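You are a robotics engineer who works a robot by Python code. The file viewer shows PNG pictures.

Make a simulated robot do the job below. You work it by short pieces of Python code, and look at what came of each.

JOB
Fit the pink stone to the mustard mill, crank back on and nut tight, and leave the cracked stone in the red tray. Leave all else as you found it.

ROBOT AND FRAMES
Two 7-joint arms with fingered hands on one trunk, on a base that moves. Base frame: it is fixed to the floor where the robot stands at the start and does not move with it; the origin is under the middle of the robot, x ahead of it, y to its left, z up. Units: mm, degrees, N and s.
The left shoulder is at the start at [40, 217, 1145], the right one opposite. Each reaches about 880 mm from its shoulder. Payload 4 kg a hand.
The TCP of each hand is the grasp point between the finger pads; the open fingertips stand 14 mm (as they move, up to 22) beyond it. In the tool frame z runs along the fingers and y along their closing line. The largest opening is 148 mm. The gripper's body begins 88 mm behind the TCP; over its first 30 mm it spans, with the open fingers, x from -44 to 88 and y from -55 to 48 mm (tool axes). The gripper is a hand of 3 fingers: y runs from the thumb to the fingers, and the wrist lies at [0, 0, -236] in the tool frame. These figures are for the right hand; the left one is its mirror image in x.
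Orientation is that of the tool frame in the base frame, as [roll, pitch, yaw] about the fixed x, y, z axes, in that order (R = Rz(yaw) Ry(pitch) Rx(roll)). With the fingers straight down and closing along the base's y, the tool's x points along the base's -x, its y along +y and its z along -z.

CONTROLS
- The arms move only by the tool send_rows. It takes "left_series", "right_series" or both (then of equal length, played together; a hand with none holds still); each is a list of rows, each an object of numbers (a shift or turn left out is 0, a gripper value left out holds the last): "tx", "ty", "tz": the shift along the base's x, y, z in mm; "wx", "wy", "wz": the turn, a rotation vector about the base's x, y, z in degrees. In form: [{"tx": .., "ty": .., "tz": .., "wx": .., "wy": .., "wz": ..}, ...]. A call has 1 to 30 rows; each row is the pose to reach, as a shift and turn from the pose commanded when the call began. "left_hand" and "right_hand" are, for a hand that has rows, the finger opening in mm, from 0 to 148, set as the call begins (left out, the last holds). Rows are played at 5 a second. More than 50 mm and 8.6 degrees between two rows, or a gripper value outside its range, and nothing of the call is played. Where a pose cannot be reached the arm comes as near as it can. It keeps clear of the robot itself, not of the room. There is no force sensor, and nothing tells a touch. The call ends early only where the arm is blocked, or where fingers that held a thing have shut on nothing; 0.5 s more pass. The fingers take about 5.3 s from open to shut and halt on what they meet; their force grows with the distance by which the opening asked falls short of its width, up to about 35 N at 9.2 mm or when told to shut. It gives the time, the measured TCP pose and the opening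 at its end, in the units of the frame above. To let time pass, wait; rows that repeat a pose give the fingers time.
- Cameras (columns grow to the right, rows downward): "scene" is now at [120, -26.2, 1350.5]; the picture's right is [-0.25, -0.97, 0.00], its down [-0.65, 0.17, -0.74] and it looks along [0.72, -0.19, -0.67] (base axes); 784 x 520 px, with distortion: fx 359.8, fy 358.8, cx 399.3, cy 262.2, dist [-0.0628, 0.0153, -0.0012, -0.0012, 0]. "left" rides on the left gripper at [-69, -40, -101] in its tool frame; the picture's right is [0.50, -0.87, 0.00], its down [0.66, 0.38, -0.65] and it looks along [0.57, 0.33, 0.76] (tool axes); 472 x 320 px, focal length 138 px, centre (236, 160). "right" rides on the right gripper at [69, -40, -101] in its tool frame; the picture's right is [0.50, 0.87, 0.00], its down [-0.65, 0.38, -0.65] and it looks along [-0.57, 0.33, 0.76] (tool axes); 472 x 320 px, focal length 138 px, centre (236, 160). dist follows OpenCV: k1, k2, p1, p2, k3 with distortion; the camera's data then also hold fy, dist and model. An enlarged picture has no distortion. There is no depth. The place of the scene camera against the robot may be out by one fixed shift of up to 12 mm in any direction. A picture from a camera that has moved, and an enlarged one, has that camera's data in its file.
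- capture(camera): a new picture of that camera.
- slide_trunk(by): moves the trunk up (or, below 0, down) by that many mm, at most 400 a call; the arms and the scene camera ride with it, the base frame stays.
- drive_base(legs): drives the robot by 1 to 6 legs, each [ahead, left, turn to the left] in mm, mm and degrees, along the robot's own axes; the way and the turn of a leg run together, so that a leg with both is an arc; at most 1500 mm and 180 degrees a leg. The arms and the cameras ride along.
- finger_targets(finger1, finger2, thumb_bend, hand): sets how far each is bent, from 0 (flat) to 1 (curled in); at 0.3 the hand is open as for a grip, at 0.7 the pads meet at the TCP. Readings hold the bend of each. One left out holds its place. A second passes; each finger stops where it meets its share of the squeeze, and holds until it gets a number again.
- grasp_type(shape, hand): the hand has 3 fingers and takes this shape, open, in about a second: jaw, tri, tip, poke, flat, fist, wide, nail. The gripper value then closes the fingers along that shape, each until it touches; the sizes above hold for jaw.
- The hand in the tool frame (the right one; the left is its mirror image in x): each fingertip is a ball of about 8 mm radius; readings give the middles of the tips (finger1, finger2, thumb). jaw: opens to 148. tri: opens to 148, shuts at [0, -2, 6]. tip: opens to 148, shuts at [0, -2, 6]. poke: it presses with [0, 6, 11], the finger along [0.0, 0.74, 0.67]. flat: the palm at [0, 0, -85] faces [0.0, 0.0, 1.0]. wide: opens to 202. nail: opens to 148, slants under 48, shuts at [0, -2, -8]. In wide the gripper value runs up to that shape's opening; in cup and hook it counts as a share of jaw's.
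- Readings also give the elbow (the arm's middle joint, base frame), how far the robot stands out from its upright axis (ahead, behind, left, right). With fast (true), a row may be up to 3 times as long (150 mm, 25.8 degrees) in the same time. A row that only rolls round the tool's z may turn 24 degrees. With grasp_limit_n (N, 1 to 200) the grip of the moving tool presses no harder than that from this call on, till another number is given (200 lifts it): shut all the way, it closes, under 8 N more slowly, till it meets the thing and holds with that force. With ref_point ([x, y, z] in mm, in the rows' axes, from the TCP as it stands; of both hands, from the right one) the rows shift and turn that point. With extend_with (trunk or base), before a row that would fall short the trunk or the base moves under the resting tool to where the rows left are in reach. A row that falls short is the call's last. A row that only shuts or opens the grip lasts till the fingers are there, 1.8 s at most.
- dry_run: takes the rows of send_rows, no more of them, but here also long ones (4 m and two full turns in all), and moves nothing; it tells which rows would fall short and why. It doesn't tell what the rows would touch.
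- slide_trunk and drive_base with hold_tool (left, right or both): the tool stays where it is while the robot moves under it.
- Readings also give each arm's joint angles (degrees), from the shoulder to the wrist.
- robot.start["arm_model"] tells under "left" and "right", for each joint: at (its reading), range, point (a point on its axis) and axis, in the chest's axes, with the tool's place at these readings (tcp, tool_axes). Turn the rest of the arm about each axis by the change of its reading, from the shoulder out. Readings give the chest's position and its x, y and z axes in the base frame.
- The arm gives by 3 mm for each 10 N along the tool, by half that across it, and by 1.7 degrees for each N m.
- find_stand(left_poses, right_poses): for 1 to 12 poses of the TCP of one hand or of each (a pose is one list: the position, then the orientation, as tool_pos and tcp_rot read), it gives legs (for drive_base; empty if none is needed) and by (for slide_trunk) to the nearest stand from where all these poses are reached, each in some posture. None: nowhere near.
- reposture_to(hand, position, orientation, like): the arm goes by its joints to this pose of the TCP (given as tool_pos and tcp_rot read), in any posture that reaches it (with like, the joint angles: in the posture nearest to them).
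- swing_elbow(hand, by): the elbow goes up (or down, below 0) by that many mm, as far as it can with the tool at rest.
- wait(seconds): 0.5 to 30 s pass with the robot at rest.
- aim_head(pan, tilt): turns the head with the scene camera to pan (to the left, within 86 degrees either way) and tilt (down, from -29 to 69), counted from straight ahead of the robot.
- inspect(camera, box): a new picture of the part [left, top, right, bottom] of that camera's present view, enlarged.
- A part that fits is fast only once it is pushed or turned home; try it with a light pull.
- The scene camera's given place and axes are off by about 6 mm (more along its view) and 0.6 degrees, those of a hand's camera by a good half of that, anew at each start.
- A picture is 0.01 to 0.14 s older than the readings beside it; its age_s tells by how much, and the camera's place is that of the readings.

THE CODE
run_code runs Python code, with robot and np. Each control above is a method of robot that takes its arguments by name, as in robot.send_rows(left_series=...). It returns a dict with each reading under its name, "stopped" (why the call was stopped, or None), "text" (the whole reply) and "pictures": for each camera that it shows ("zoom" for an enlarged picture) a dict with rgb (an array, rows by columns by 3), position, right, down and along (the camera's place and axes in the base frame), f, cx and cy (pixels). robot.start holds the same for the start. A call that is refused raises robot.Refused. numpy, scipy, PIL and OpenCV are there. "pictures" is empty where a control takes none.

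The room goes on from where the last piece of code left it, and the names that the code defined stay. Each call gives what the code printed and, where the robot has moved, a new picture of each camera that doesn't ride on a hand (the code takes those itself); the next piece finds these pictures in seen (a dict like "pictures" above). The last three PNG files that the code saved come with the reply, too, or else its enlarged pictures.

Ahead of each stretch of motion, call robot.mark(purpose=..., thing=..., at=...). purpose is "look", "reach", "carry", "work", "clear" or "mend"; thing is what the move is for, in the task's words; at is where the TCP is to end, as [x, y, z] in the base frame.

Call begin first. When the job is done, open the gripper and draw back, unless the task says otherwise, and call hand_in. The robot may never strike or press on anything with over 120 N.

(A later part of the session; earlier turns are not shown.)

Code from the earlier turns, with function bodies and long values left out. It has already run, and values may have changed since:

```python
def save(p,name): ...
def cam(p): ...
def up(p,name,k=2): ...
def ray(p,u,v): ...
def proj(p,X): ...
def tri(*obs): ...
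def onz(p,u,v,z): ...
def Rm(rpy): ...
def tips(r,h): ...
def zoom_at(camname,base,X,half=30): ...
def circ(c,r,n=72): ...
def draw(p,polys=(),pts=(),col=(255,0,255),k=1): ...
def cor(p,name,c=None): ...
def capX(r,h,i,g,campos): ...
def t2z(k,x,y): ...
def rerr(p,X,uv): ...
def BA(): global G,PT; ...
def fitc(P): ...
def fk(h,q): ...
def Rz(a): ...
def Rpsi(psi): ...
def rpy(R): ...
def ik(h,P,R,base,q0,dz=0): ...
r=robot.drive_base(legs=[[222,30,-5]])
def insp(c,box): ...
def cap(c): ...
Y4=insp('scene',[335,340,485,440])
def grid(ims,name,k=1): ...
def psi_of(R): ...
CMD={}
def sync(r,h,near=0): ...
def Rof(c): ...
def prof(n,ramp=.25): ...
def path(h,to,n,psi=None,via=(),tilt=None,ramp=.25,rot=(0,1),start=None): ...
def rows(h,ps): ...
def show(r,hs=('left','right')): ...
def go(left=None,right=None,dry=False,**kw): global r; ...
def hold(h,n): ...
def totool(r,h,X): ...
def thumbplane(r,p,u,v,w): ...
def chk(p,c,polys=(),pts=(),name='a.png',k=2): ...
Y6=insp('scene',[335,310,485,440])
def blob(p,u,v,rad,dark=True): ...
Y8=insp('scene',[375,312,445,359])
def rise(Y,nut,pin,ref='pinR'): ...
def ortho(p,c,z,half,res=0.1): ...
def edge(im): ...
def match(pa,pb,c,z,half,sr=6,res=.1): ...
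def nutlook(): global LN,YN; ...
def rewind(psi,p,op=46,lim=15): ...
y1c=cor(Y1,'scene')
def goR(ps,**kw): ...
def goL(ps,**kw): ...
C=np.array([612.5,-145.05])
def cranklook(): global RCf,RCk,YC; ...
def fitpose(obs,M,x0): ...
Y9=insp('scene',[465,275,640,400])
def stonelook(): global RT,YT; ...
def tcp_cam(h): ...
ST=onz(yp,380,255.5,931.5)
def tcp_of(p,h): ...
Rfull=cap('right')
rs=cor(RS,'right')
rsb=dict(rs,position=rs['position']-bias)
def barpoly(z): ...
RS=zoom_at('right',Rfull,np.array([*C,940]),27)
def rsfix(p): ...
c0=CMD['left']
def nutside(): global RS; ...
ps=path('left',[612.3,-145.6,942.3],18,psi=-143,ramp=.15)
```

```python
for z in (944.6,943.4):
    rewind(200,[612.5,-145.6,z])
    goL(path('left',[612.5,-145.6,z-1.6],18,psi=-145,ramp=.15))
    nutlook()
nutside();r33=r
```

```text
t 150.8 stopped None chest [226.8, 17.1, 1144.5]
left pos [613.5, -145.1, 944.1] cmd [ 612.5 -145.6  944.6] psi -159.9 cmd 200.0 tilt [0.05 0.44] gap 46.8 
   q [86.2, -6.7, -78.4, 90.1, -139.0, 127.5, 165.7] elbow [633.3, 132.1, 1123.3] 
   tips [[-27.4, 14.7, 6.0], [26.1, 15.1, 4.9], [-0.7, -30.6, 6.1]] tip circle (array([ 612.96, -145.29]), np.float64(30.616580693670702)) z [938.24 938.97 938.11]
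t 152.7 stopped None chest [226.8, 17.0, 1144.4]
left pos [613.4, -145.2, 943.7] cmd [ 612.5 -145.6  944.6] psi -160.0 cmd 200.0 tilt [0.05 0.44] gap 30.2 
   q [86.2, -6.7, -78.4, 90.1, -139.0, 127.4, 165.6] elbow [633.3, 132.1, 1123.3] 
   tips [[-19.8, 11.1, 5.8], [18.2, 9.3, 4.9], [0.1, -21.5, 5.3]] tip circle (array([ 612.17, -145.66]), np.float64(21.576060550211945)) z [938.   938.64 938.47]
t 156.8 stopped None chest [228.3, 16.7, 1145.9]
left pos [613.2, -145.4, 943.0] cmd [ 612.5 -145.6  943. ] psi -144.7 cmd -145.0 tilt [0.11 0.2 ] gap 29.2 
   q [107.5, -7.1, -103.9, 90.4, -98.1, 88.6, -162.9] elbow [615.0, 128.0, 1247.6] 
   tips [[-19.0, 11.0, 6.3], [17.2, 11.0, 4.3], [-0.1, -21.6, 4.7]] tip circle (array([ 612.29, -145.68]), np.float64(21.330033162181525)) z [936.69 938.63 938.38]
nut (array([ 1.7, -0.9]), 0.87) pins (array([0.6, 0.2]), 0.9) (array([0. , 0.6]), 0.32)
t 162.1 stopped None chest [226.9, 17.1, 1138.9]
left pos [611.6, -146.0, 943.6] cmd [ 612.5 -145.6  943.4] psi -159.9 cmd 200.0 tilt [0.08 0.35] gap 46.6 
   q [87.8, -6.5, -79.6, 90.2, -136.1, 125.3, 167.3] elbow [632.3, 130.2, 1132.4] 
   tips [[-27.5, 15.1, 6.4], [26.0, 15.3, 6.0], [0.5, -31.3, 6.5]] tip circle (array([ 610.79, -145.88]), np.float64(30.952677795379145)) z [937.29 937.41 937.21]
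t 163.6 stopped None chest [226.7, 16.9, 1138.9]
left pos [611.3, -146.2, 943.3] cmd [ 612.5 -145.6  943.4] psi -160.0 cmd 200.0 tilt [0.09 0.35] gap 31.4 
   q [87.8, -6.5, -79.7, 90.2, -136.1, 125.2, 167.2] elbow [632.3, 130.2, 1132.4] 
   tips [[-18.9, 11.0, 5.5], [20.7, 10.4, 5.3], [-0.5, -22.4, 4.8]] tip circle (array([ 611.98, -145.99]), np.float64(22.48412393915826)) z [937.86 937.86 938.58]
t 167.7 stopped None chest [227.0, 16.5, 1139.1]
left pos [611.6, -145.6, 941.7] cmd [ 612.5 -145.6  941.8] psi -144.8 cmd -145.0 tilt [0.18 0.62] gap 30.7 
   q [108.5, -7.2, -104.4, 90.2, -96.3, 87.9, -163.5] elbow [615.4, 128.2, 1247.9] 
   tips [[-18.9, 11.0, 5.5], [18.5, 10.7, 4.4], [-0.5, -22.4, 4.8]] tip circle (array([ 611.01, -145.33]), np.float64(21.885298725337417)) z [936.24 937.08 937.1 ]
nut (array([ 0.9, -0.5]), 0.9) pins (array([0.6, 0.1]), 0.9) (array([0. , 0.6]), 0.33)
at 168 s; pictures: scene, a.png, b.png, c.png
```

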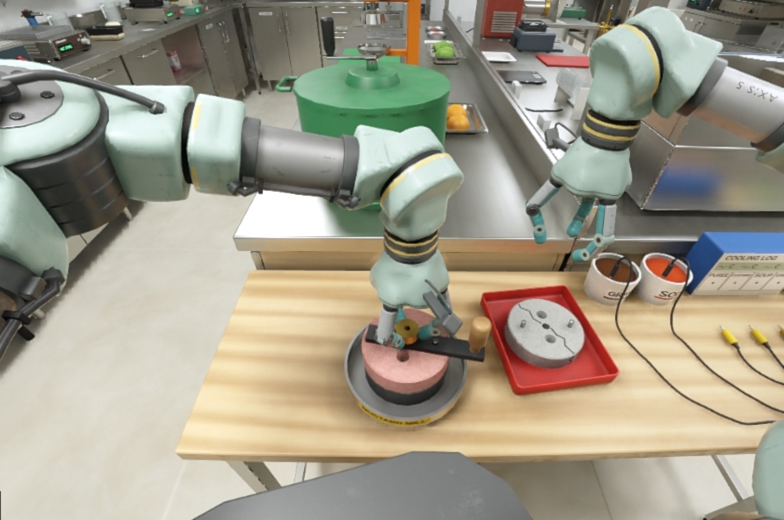

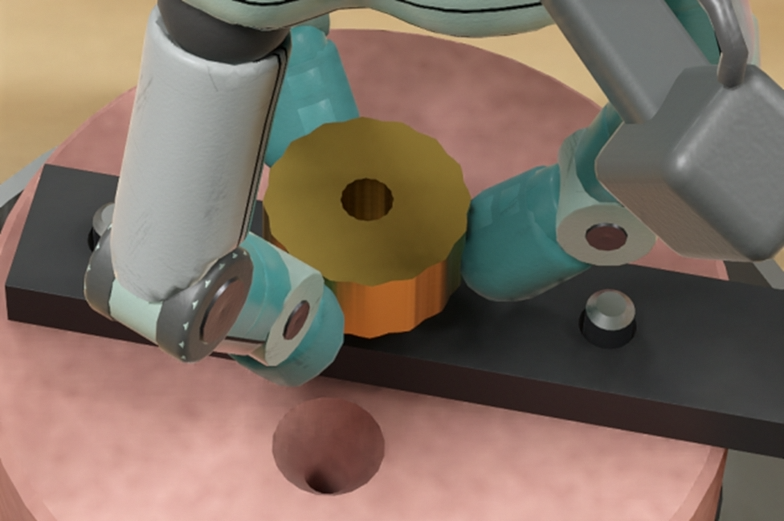

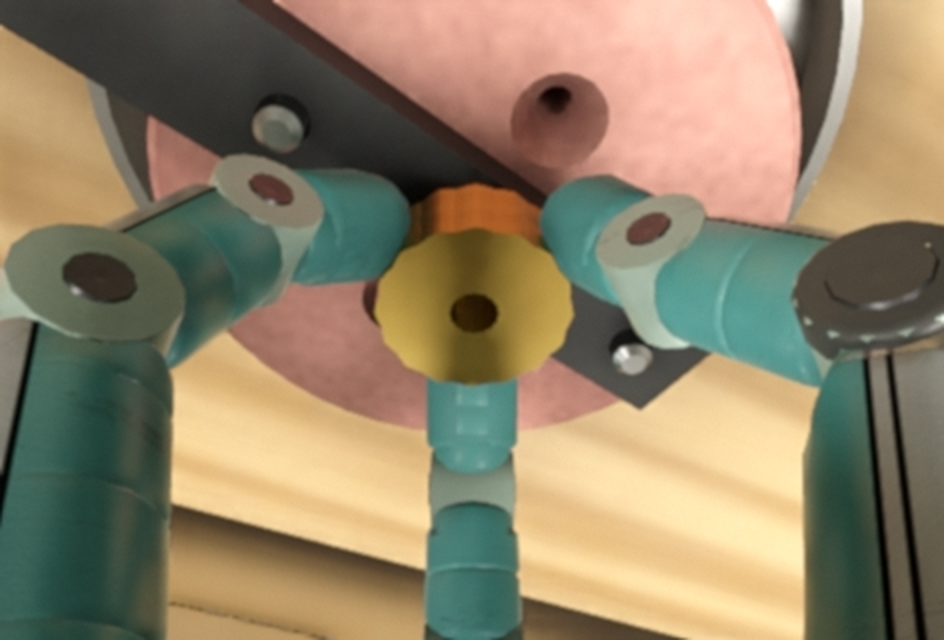

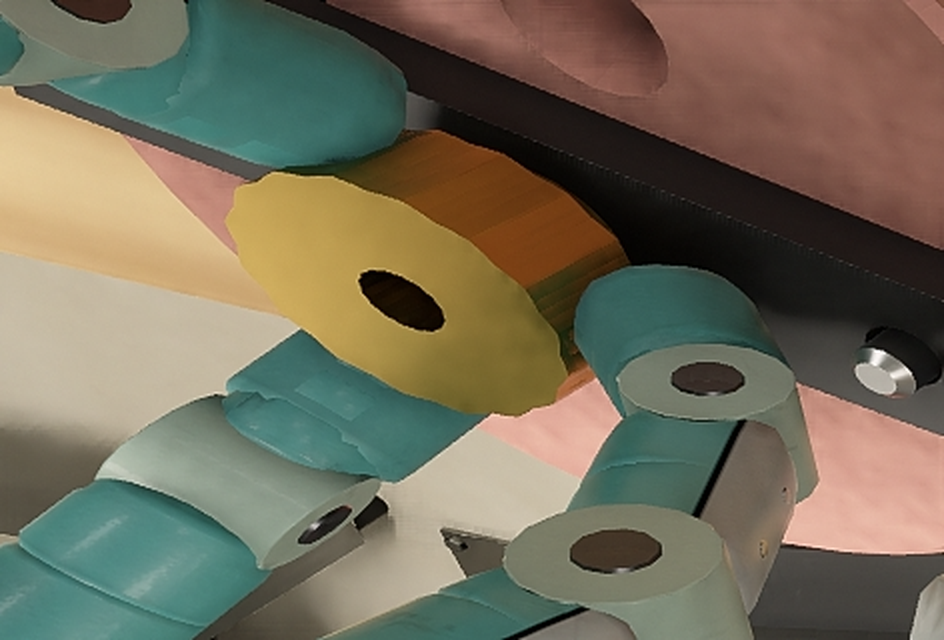

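```python
from scipy.ndimage import map_coordinates
def nutfit(p,z):
    im=ortho(p,C,z,26,.1);E=edge(im);th=np.radians(np.arange(0,360,1.))
    def samp(cx,cy,rad): return map_coordinates(E,[259.5-(cx+rad*np.cos(th))*10,259.5-(cy+rad*np.sin(th))*10],order=1)
    best=max(((np.sqrt(samp(x,y,4.25)).mean(),x,y) for x in np.arange(-5,5,.25) for y in np.arange(-5,5,.25)))
    best=max(((np.sqrt(samp(x,y,4.25)).mean(),x,y) for x in best[1]+np.arange(-.3,.31,.03) for y in best[2]+np.arange(-.3,.31,.03)))
    _,x,y=best
    b=max((np.sqrt(samp(x,y,r0-0.62*np.abs(((np.degrees(th)-ph)/22.5+.5)%1-.5)*2)).mean(),ph,r0) for ph in np.arange(0,22.5,.25) for r0 in np.arange(16.4,17.4,.05))
    return np.array([x,y,b[1],b[2]])
print('orig',nutfit(y1c,942.2),nutfit(cor(Y6,'scene'),942.2),'after 100',nutfit(cor(Y8,'scene'),942.2))
print('now',nutfit(cor(YN,'scene'),942.2),nutfit(cor(LN,'left'),943.5))
rewind(199,[612.6,-145.5,942.2])
print('gripped',nutfit(cor(insp('scene',[365,305,455,365]),'scene'),942.2))
goL(path('left',[612.6,-145.5,940.8],18,psi=-144,ramp=.15))
nutlook();nutside();r34=r
print('now',nutfit(cor(YN,'scene'),942.2),nutfit(cor(LN,'left'),942.3))
```

```text
orig [-0.    0.34  1.25 16.95] [-0.25  0.22  1.5  16.95] after 100 [ 0.03  0.19 13.25 17.  ]
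now [ 0.84 -0.19  4.   17.  ] [-0.09 -0.19  4.   17.15]
t 173.2 stopped None chest [227.3, 16.3, 1140.6]
left pos [612.0, -144.7, 942.3] cmd [ 612.6 -145.5  942.2] psi -160.9 cmd 199.0 tilt [-0.09 -0.03] gap 45.4 
   q [88.5, -6.3, -80.7, 90.4, -134.4, 123.3, 167.7] elbow [635.4, 132.7, 1134.9] 
   tips [[-25.8, 14.6, 5.6], [26.7, 14.8, 6.0], [-0.3, -30.0, 5.5]] tip circle (array([ 612.5 , -144.59]), np.float64(30.06147171365588)) z [936.73 936.33 936.75]
t 174.6 stopped None chest [227.6, 16.1, 1140.6]
left pos [613.6, -145.4, 940.2] cmd [ 612.6 -145.5  942.2] psi -160.9 cmd 199.0 tilt [-0.03  0.09] gap 29.9 
   q [88.5, -6.3, -80.8, 90.2, -134.3, 123.2, 167.5] elbow [635.4, 132.7, 1134.9] 
   tips [[-20.5, 10.7, 5.3], [17.6, 10.6, 5.5], [-0.3, -21.7, 5.8]] tip circle (array([ 612.22, -145.95]), np.float64(21.79432887981972)) z [934.94 934.67 934.4 ]
gripped [ 0.84 -0.19  4.   17.  ]
t 178.7 stopped None chest [227.8, 16.0, 1140.9]
left pos [613.4, -145.5, 940.4] cmd [ 612.6 -145.5  940.8] psi -143.9 cmd -144.0 tilt [0.07 0.42] gap 29.5 
   q [108.6, -7.2, -104.7, 90.3, -96.2, 87.5, -162.3] elbow [615.3, 130.0, 1248.8] 
   tips [[-19.2, 10.9, 6.0], [17.6, 10.6, 5.5], [-0.3, -21.7, 5.8]] tip circle (array([ 612.48, -145.81]), np.float64(21.44539328890204)) z [934.44 934.75 934.72]
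nut (array([ 0.1, -0.2]), 0.93) pins (array([0.6, 0.2]), 0.92) (array([0. , 0.6]), 0.37)
now [ 0.03  0.16  0.   16.95] [-0.78 -0.03 22.25 17.1 ]
at 179 s; pictures: scene, a.png, b.png, c.png
```

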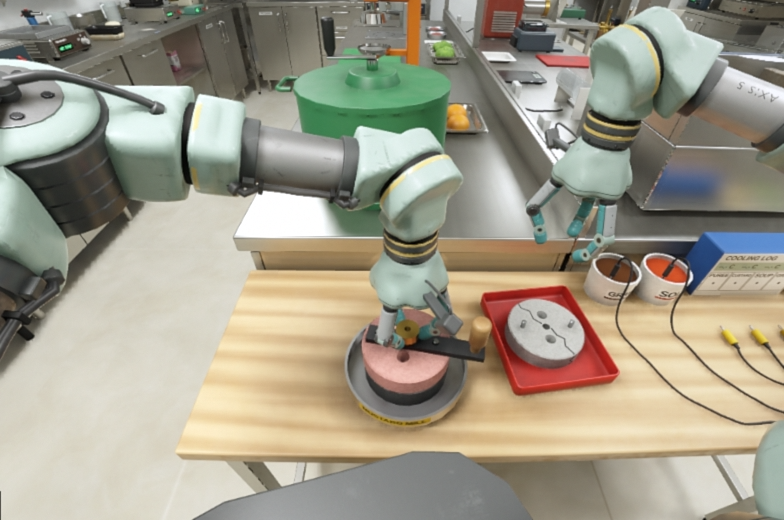

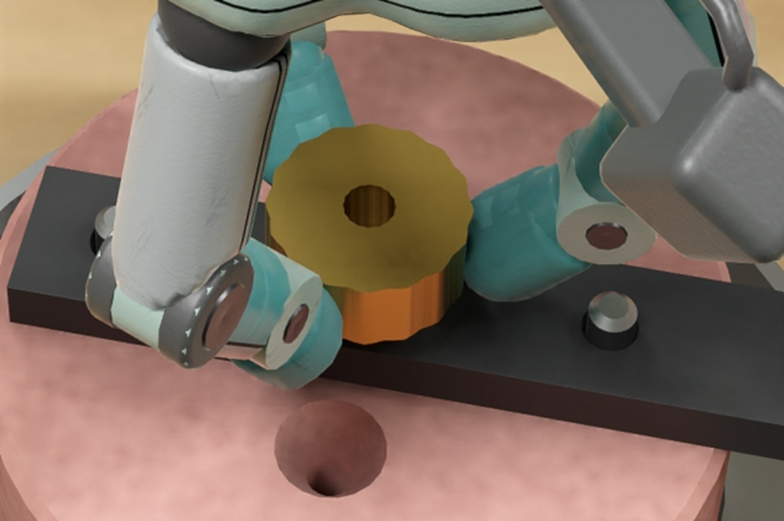

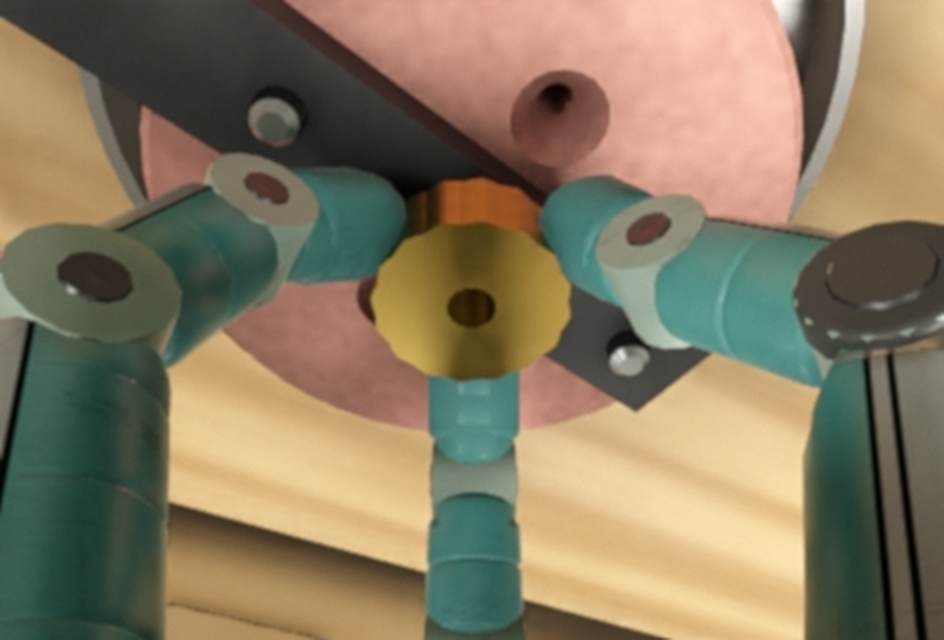

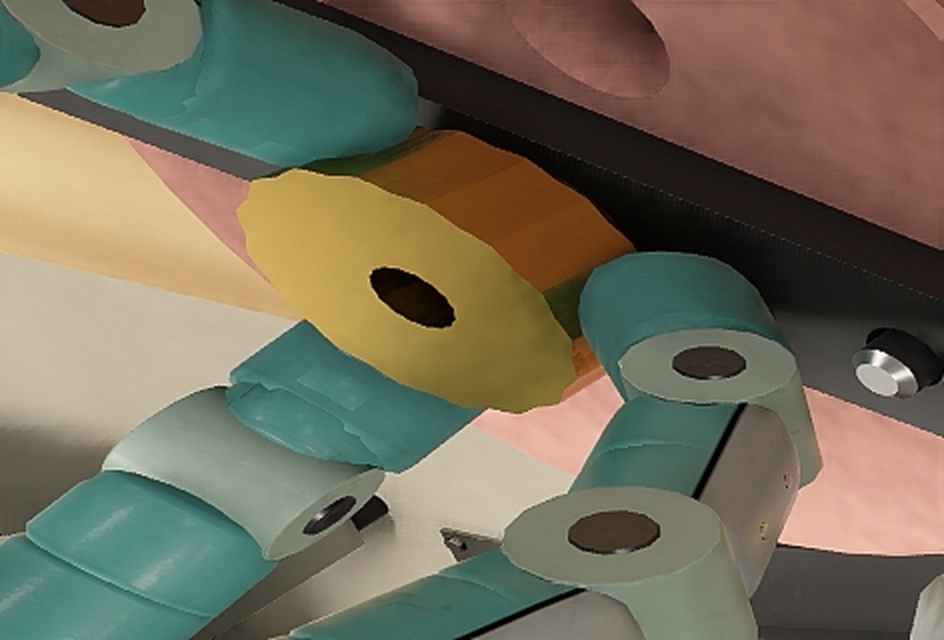

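```python
YLab0=cor(Y4,'scene');lab=onz(YLab0,440,425,858)
def tight_report():
    nutlook()
    a=nutfit(cor(YN,'scene'),942.2);b=nutfit(cor(LN,'left'),942.2)
    print('hand psi',psi_of(Rm(r['left_tcp_rot'])).round(1),'nut scene',a,'left',b,'label',match(YLab0,cor(insp('scene',[335,340,485,440]),'scene'),lab,858,12,10))
rewind(10,[612.5,-145.6,941.3],lim=200)
tight_report()
goL(path('left',[612.5,-145.6,941],9,psi=-68,ramp=.25))
tight_report();r35=r
```

```text
t 182.2 stopped None chest [227.3, 16.4, 1141.1]
left pos [613.2, -145.6, 941.3] cmd [ 612.5 -145.6  941.3] psi 10.1 cmd 10.0 tilt [-0.11 -0.53] gap 45.5 
   q [102.9, -6.1, -97.7, 90.9, -107.3, 96.9, -9.1] elbow [627.7, 132.6, 1218.7] 
   tips [[-27.1, 15.6, 5.8], [27.0, 15.2, 6.2], [0.0, -31.2, 5.5]] tip circle (array([ 613.43, -145.63]), np.float64(31.149332805060503)) z [935.68 934.81 935.91]
t 183.7 stopped None chest [226.4, 17.0, 1139.5]
left pos [611.8, -148.1, 940.6] cmd [ 612.5 -145.6  941.3] psi 9.9 cmd 10.0 tilt [ 0.05 -0.3 ] gap 28.4 
   q [102.8, -6.2, -97.8, 90.8, -107.2, 96.9, -9.4] elbow [627.0, 131.2, 1217.2] 
   tips [[-17.9, 11.1, 4.6], [18.8, 11.2, 5.5], [-0.3, -20.1, 5.2]] tip circle (array([ 611.2 , -147.29]), np.float64(21.015810973313727)) z [936.09 935.   935.4 ]
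nut (array([-2.8,  3.9]), 0.18) pins (array([0.6, 0.2]), 0.89) (array([0. , 0.6]), 0.81)
hand psi 9.9 nut scene [ 4.28  1.25  0.   16.9 ] left [ 1.06  0.03  0.5  17.25] label (array([0., 0.]), 0.98)
t 186.1 stopped None chest [226.1, 16.7, 1139.6]
left pos [611.8, -148.6, 940.2] cmd [ 612.5 -145.6  941. ] psi -67.2 cmd -68.0 tilt [-0.48  0.12] gap 28.5 
   q [106.3, -6.5, -102.0, 90.8, -100.5, 90.4, -85.2] elbow [618.8, 130.7, 1231.1] 
   tips [[-14.4, 13.7, 3.7], [20.3, 8.1, 5.1], [-0.3, -20.1, 5.2]] tip circle (array([ 611.66, -147.34]), np.float64(20.54685983894039)) z [936.53 934.92 935.11]
nut (array([-0.1,  0. ]), 0.9) pins (array([-1.6,  0.8]), 0.47) (array([-2.9, -3.8]), 0.24)
hand psi -67.2 nut scene [-0.16  0.34  3.25 17.  ] left [ 0.72 -0.87  3.   17.15] label (array([-0.1,  0.1]), 0.98)
at 186 s; pictures: scene, a.png, b.png
```

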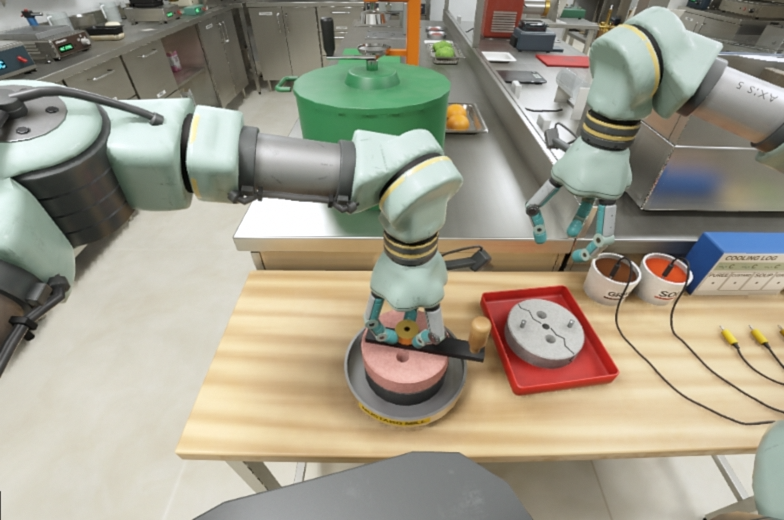

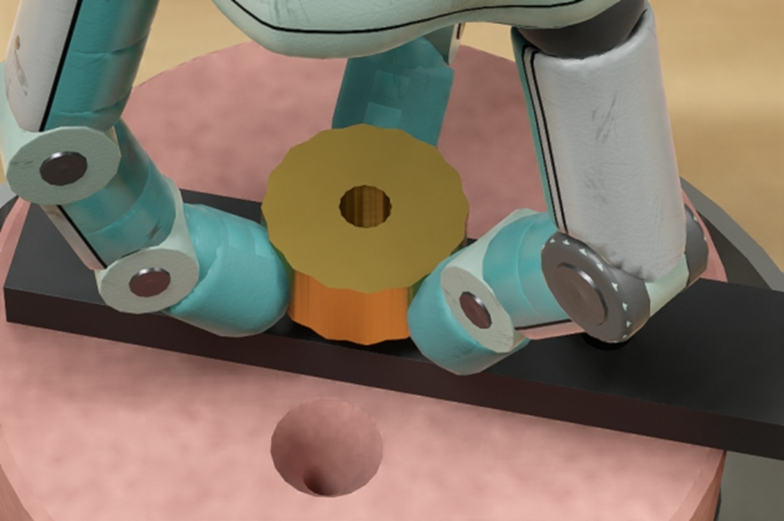

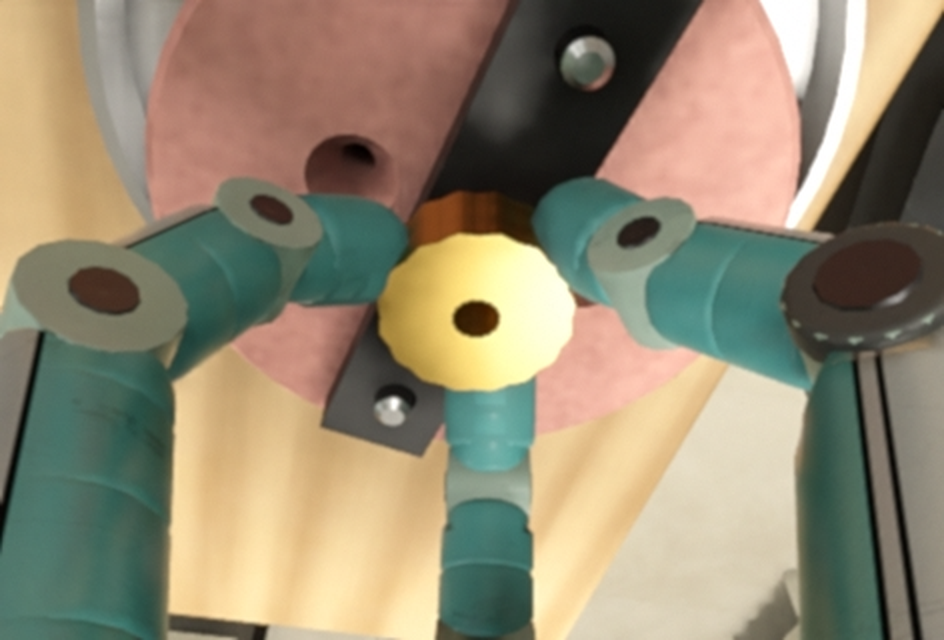

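```python
goL(path('left',[612.5,-145.6,941],4,psi=-84))
tight_report();r36=r
```

```text
t 187.5 stopped None chest [227.0, 17.3, 1140.0]
left pos [612.0, -144.0, 940.0] cmd [ 612.5 -145.6  941. ] psi -83.3 cmd -84.0 tilt [-0.13  0.29] gap 27.9 
   q [106.9, -6.5, -102.8, 91.0, -99.4, 89.6, -101.3] elbow [620.7, 133.0, 1238.1] 
   tips [[-15.6, 15.9, 4.7], [18.0, 3.7, 3.4], [-0.3, -20.1, 5.2]] tip circle (array([ 612.56, -146.2 ]), np.float64(20.520330648464746)) z [935.24 936.55 934.91]
nut (array([-0.2, -0.1]), 0.91) pins (array([0.5, 0.2]), 0.47) (array([ 5.8, -4.1]), 0.36)
hand psi -83.3 nut scene [-0.22  0.25  1.75 17.  ] left [-1.03 -1.28  1.   17.2 ] label (array([-0.1,  0.1]), 0.97)
at 188 s; pictures: scene, a.png, b.png
```

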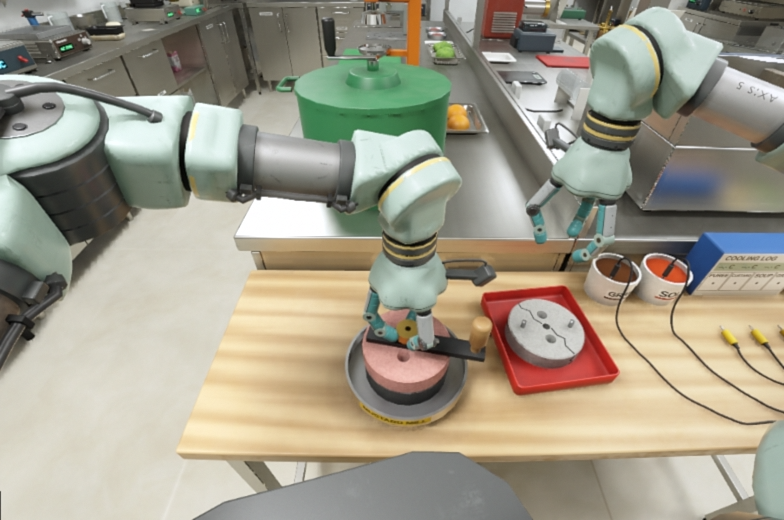

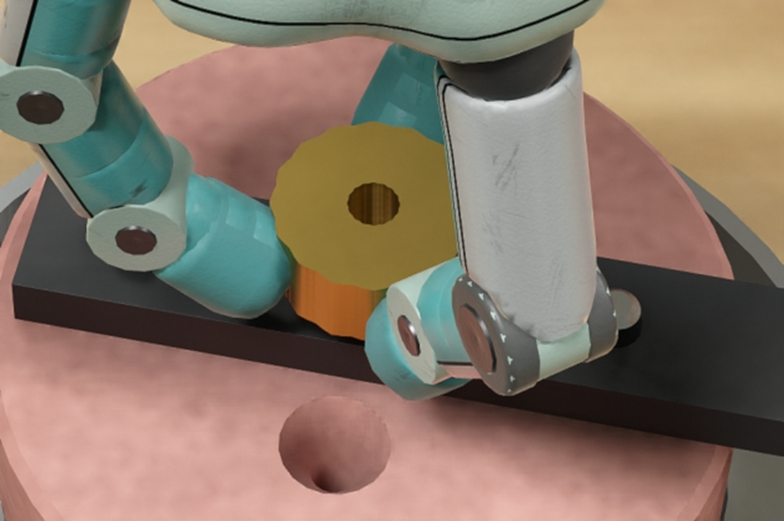

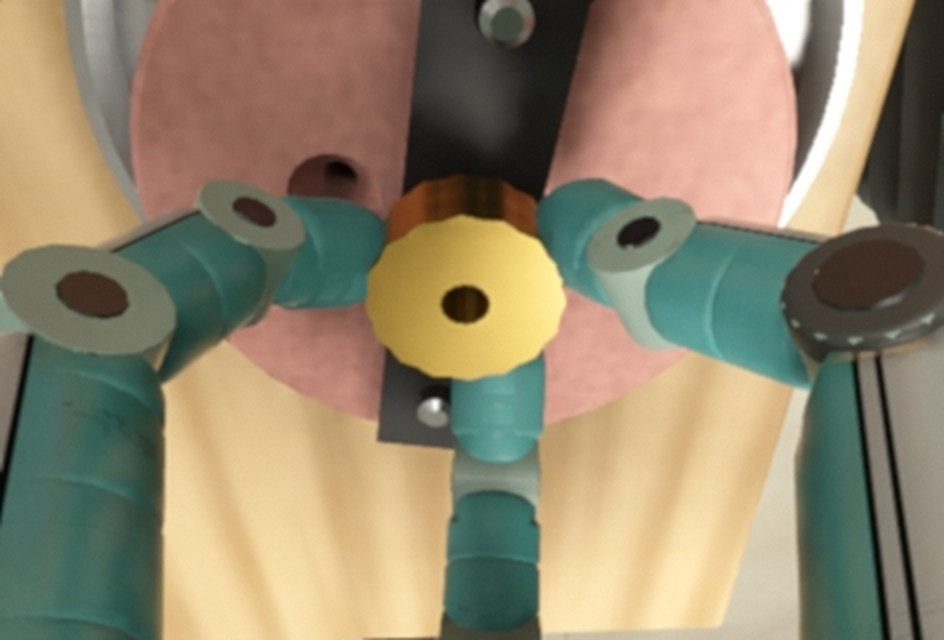

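```python
goL(path('left',[612.5,-145.6,941],4,psi=-102))
tight_report();r37=r
```

```text
t 189.0 stopped None chest [227.1, 19.6, 1140.6]
left pos [611.9, -141.1, 939.1] cmd [ 612.5 -145.6  941. ] psi -101.4 cmd -102.0 tilt [0.02 0.61] gap 27.3 
   q [107.5, -6.7, -103.7, 90.9, -98.1, 89.0, -119.5] elbow [619.8, 130.3, 1241.7] 
   tips [[-12.9, 21.1, 3.5], [15.9, 1.5, 3.0], [0.0, -19.4, 3.6]] tip circle (array([ 611.97, -146.61]), np.float64(21.281671060084026)) z [935.4  936.06 935.7 ]
nut (array([ 1.8, -7. ]), 0.29) pins (array([0.7, 0.3]), 0.87) (array([0.1, 0.8]), 0.51)
hand psi -101.4 nut scene [ 4.38  0.56 11.   16.4 ] left [-0.28 -0.53  1.25 17.1 ] label (array([0.1, 0.2]), 0.97)
at 189 s; pictures: scene, a.png, b.png
```

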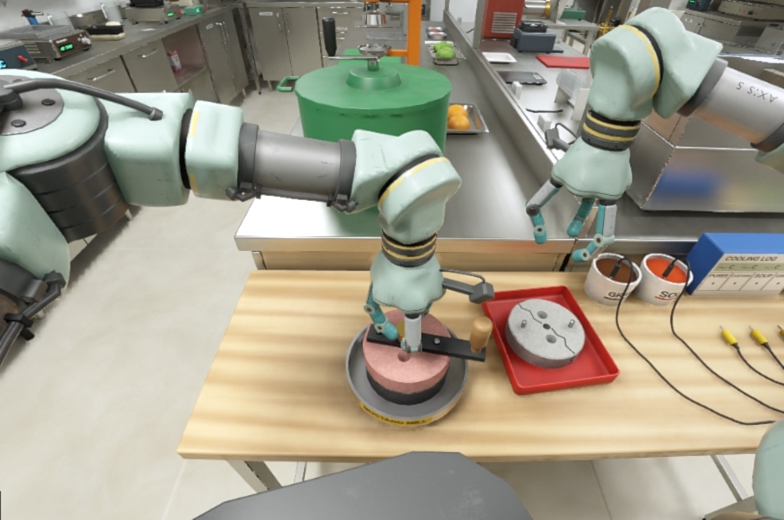

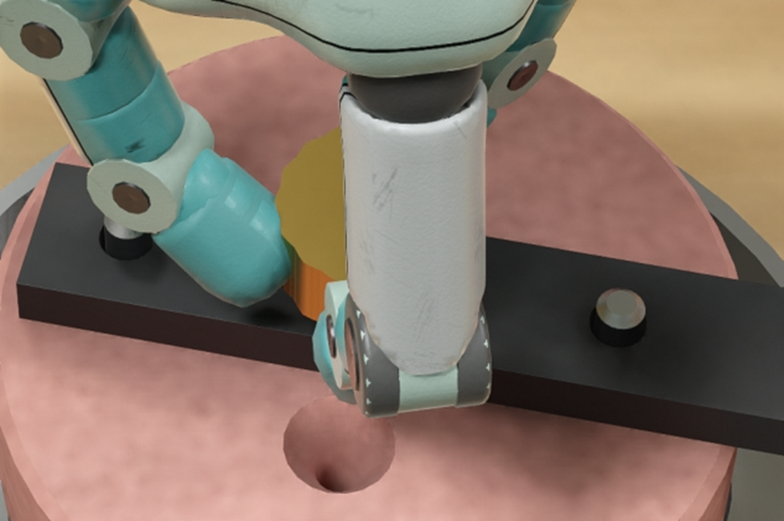

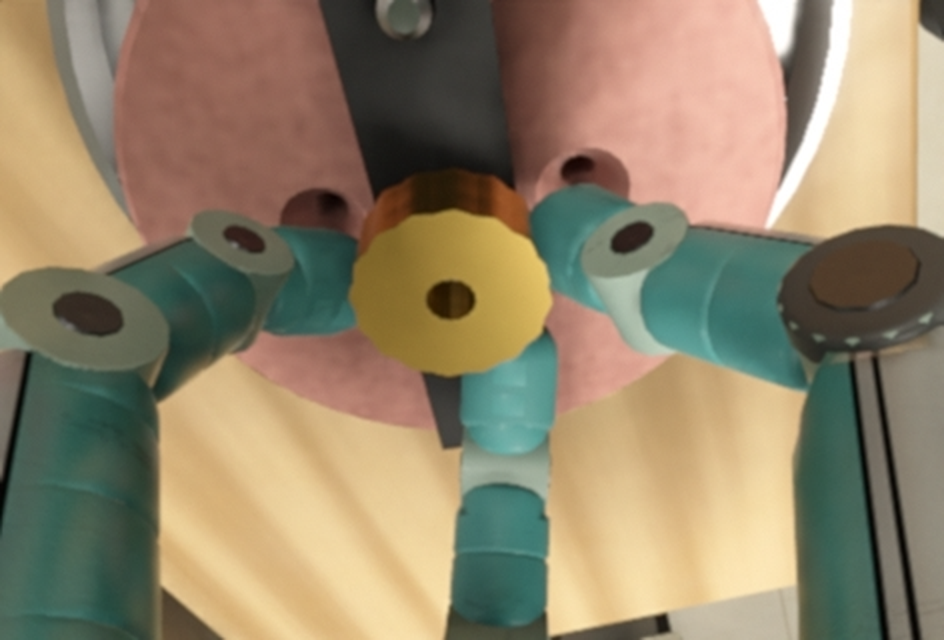

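```python
robot.mark(purpose='clear',thing='nut',at=[590,70,1060])
goL(hold('left',4)+path('left',[590,70,1060],11,via=[[612.5,-145.6,1010],[612.5,-135,1055]]),left_hand=60)
F1=insp('scene',[335,300,505,435]);F2=insp('scene',[465,240,700,410]);save(F1,'a.png');save(F2,'b.png')
YN=insp('scene',[365,305,455,365]);save(YN,'c.png');print(nutfit(cor(YN,'scene'),942.2),nutfit(y1c,942.2))
print('label',match(YLab0,cor(F1,'scene'),lab,858,12,10),'tray',match(cor(Y9,'scene'),cor(F2,'scene'),np.array([480,-455,848]),848,14))
```

```text
t 193.3 stopped None chest [225.9, 18.8, 1139.5]
left pos [591.1, 69.9, 1059.5] cmd [ 590.   70. 1060.] psi -102.0 cmd -102.0 tilt [-0.08  0.12] gap 59.1 
   q [122.4, 27.8, -97.4, 120.5, -91.9, 99.7, -128.7] elbow [579.5, 350.4, 1316.8] 
   tips [[-32.8, 19.0, 5.9], [32.4, 19.0, 6.0], [-1.1, -38.7, 6.1]] tip circle (array([590.41,  69.83]), np.float64(38.06296356226195)) z [1053.62 1053.41 1053.47]
[-0.06  0.25  1.5  16.95] [-0.    0.34  1.25 16.95]
label (array([-0.1,  0.1]), 0.94) tray (array([0.1, 0.2]), 0.97)
at 193 s; pictures: scene, a.png, b.png, c.png
```

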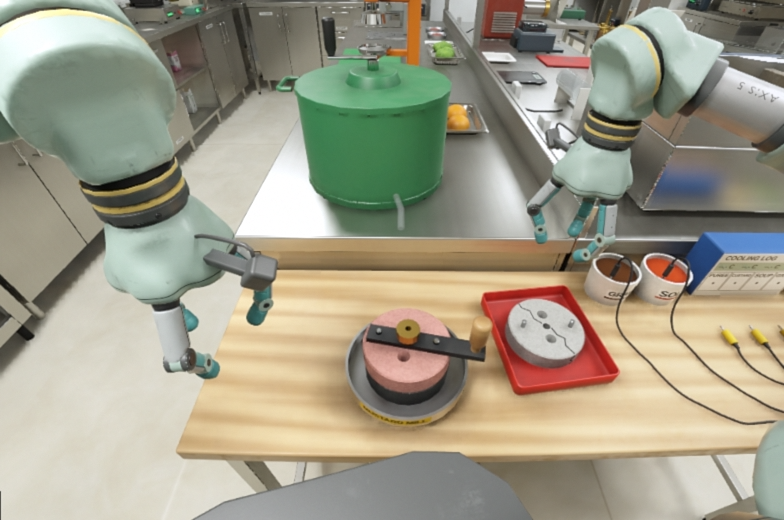

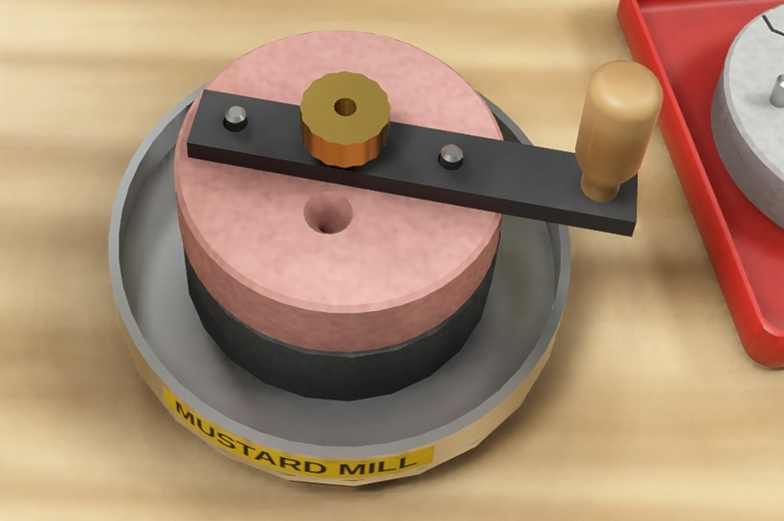

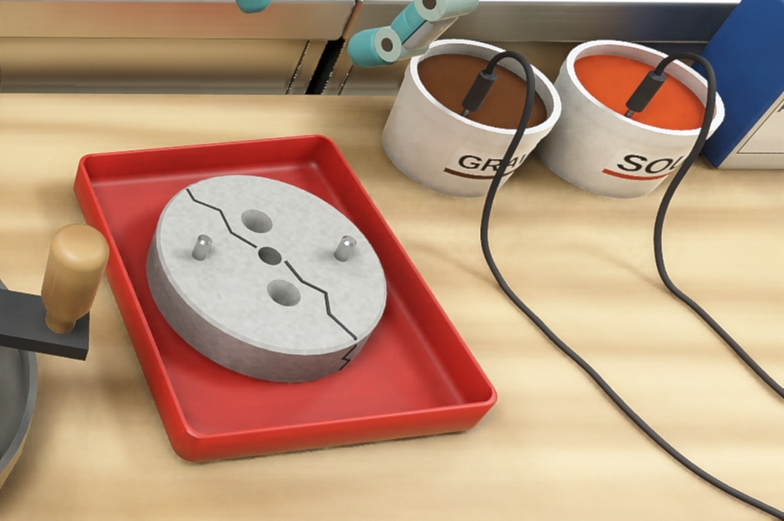

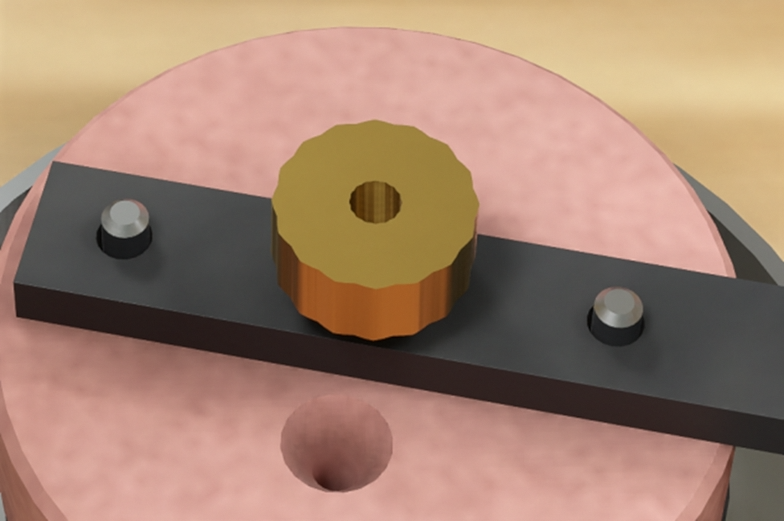

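Request:
hand_in()

```text
Handed in.
```

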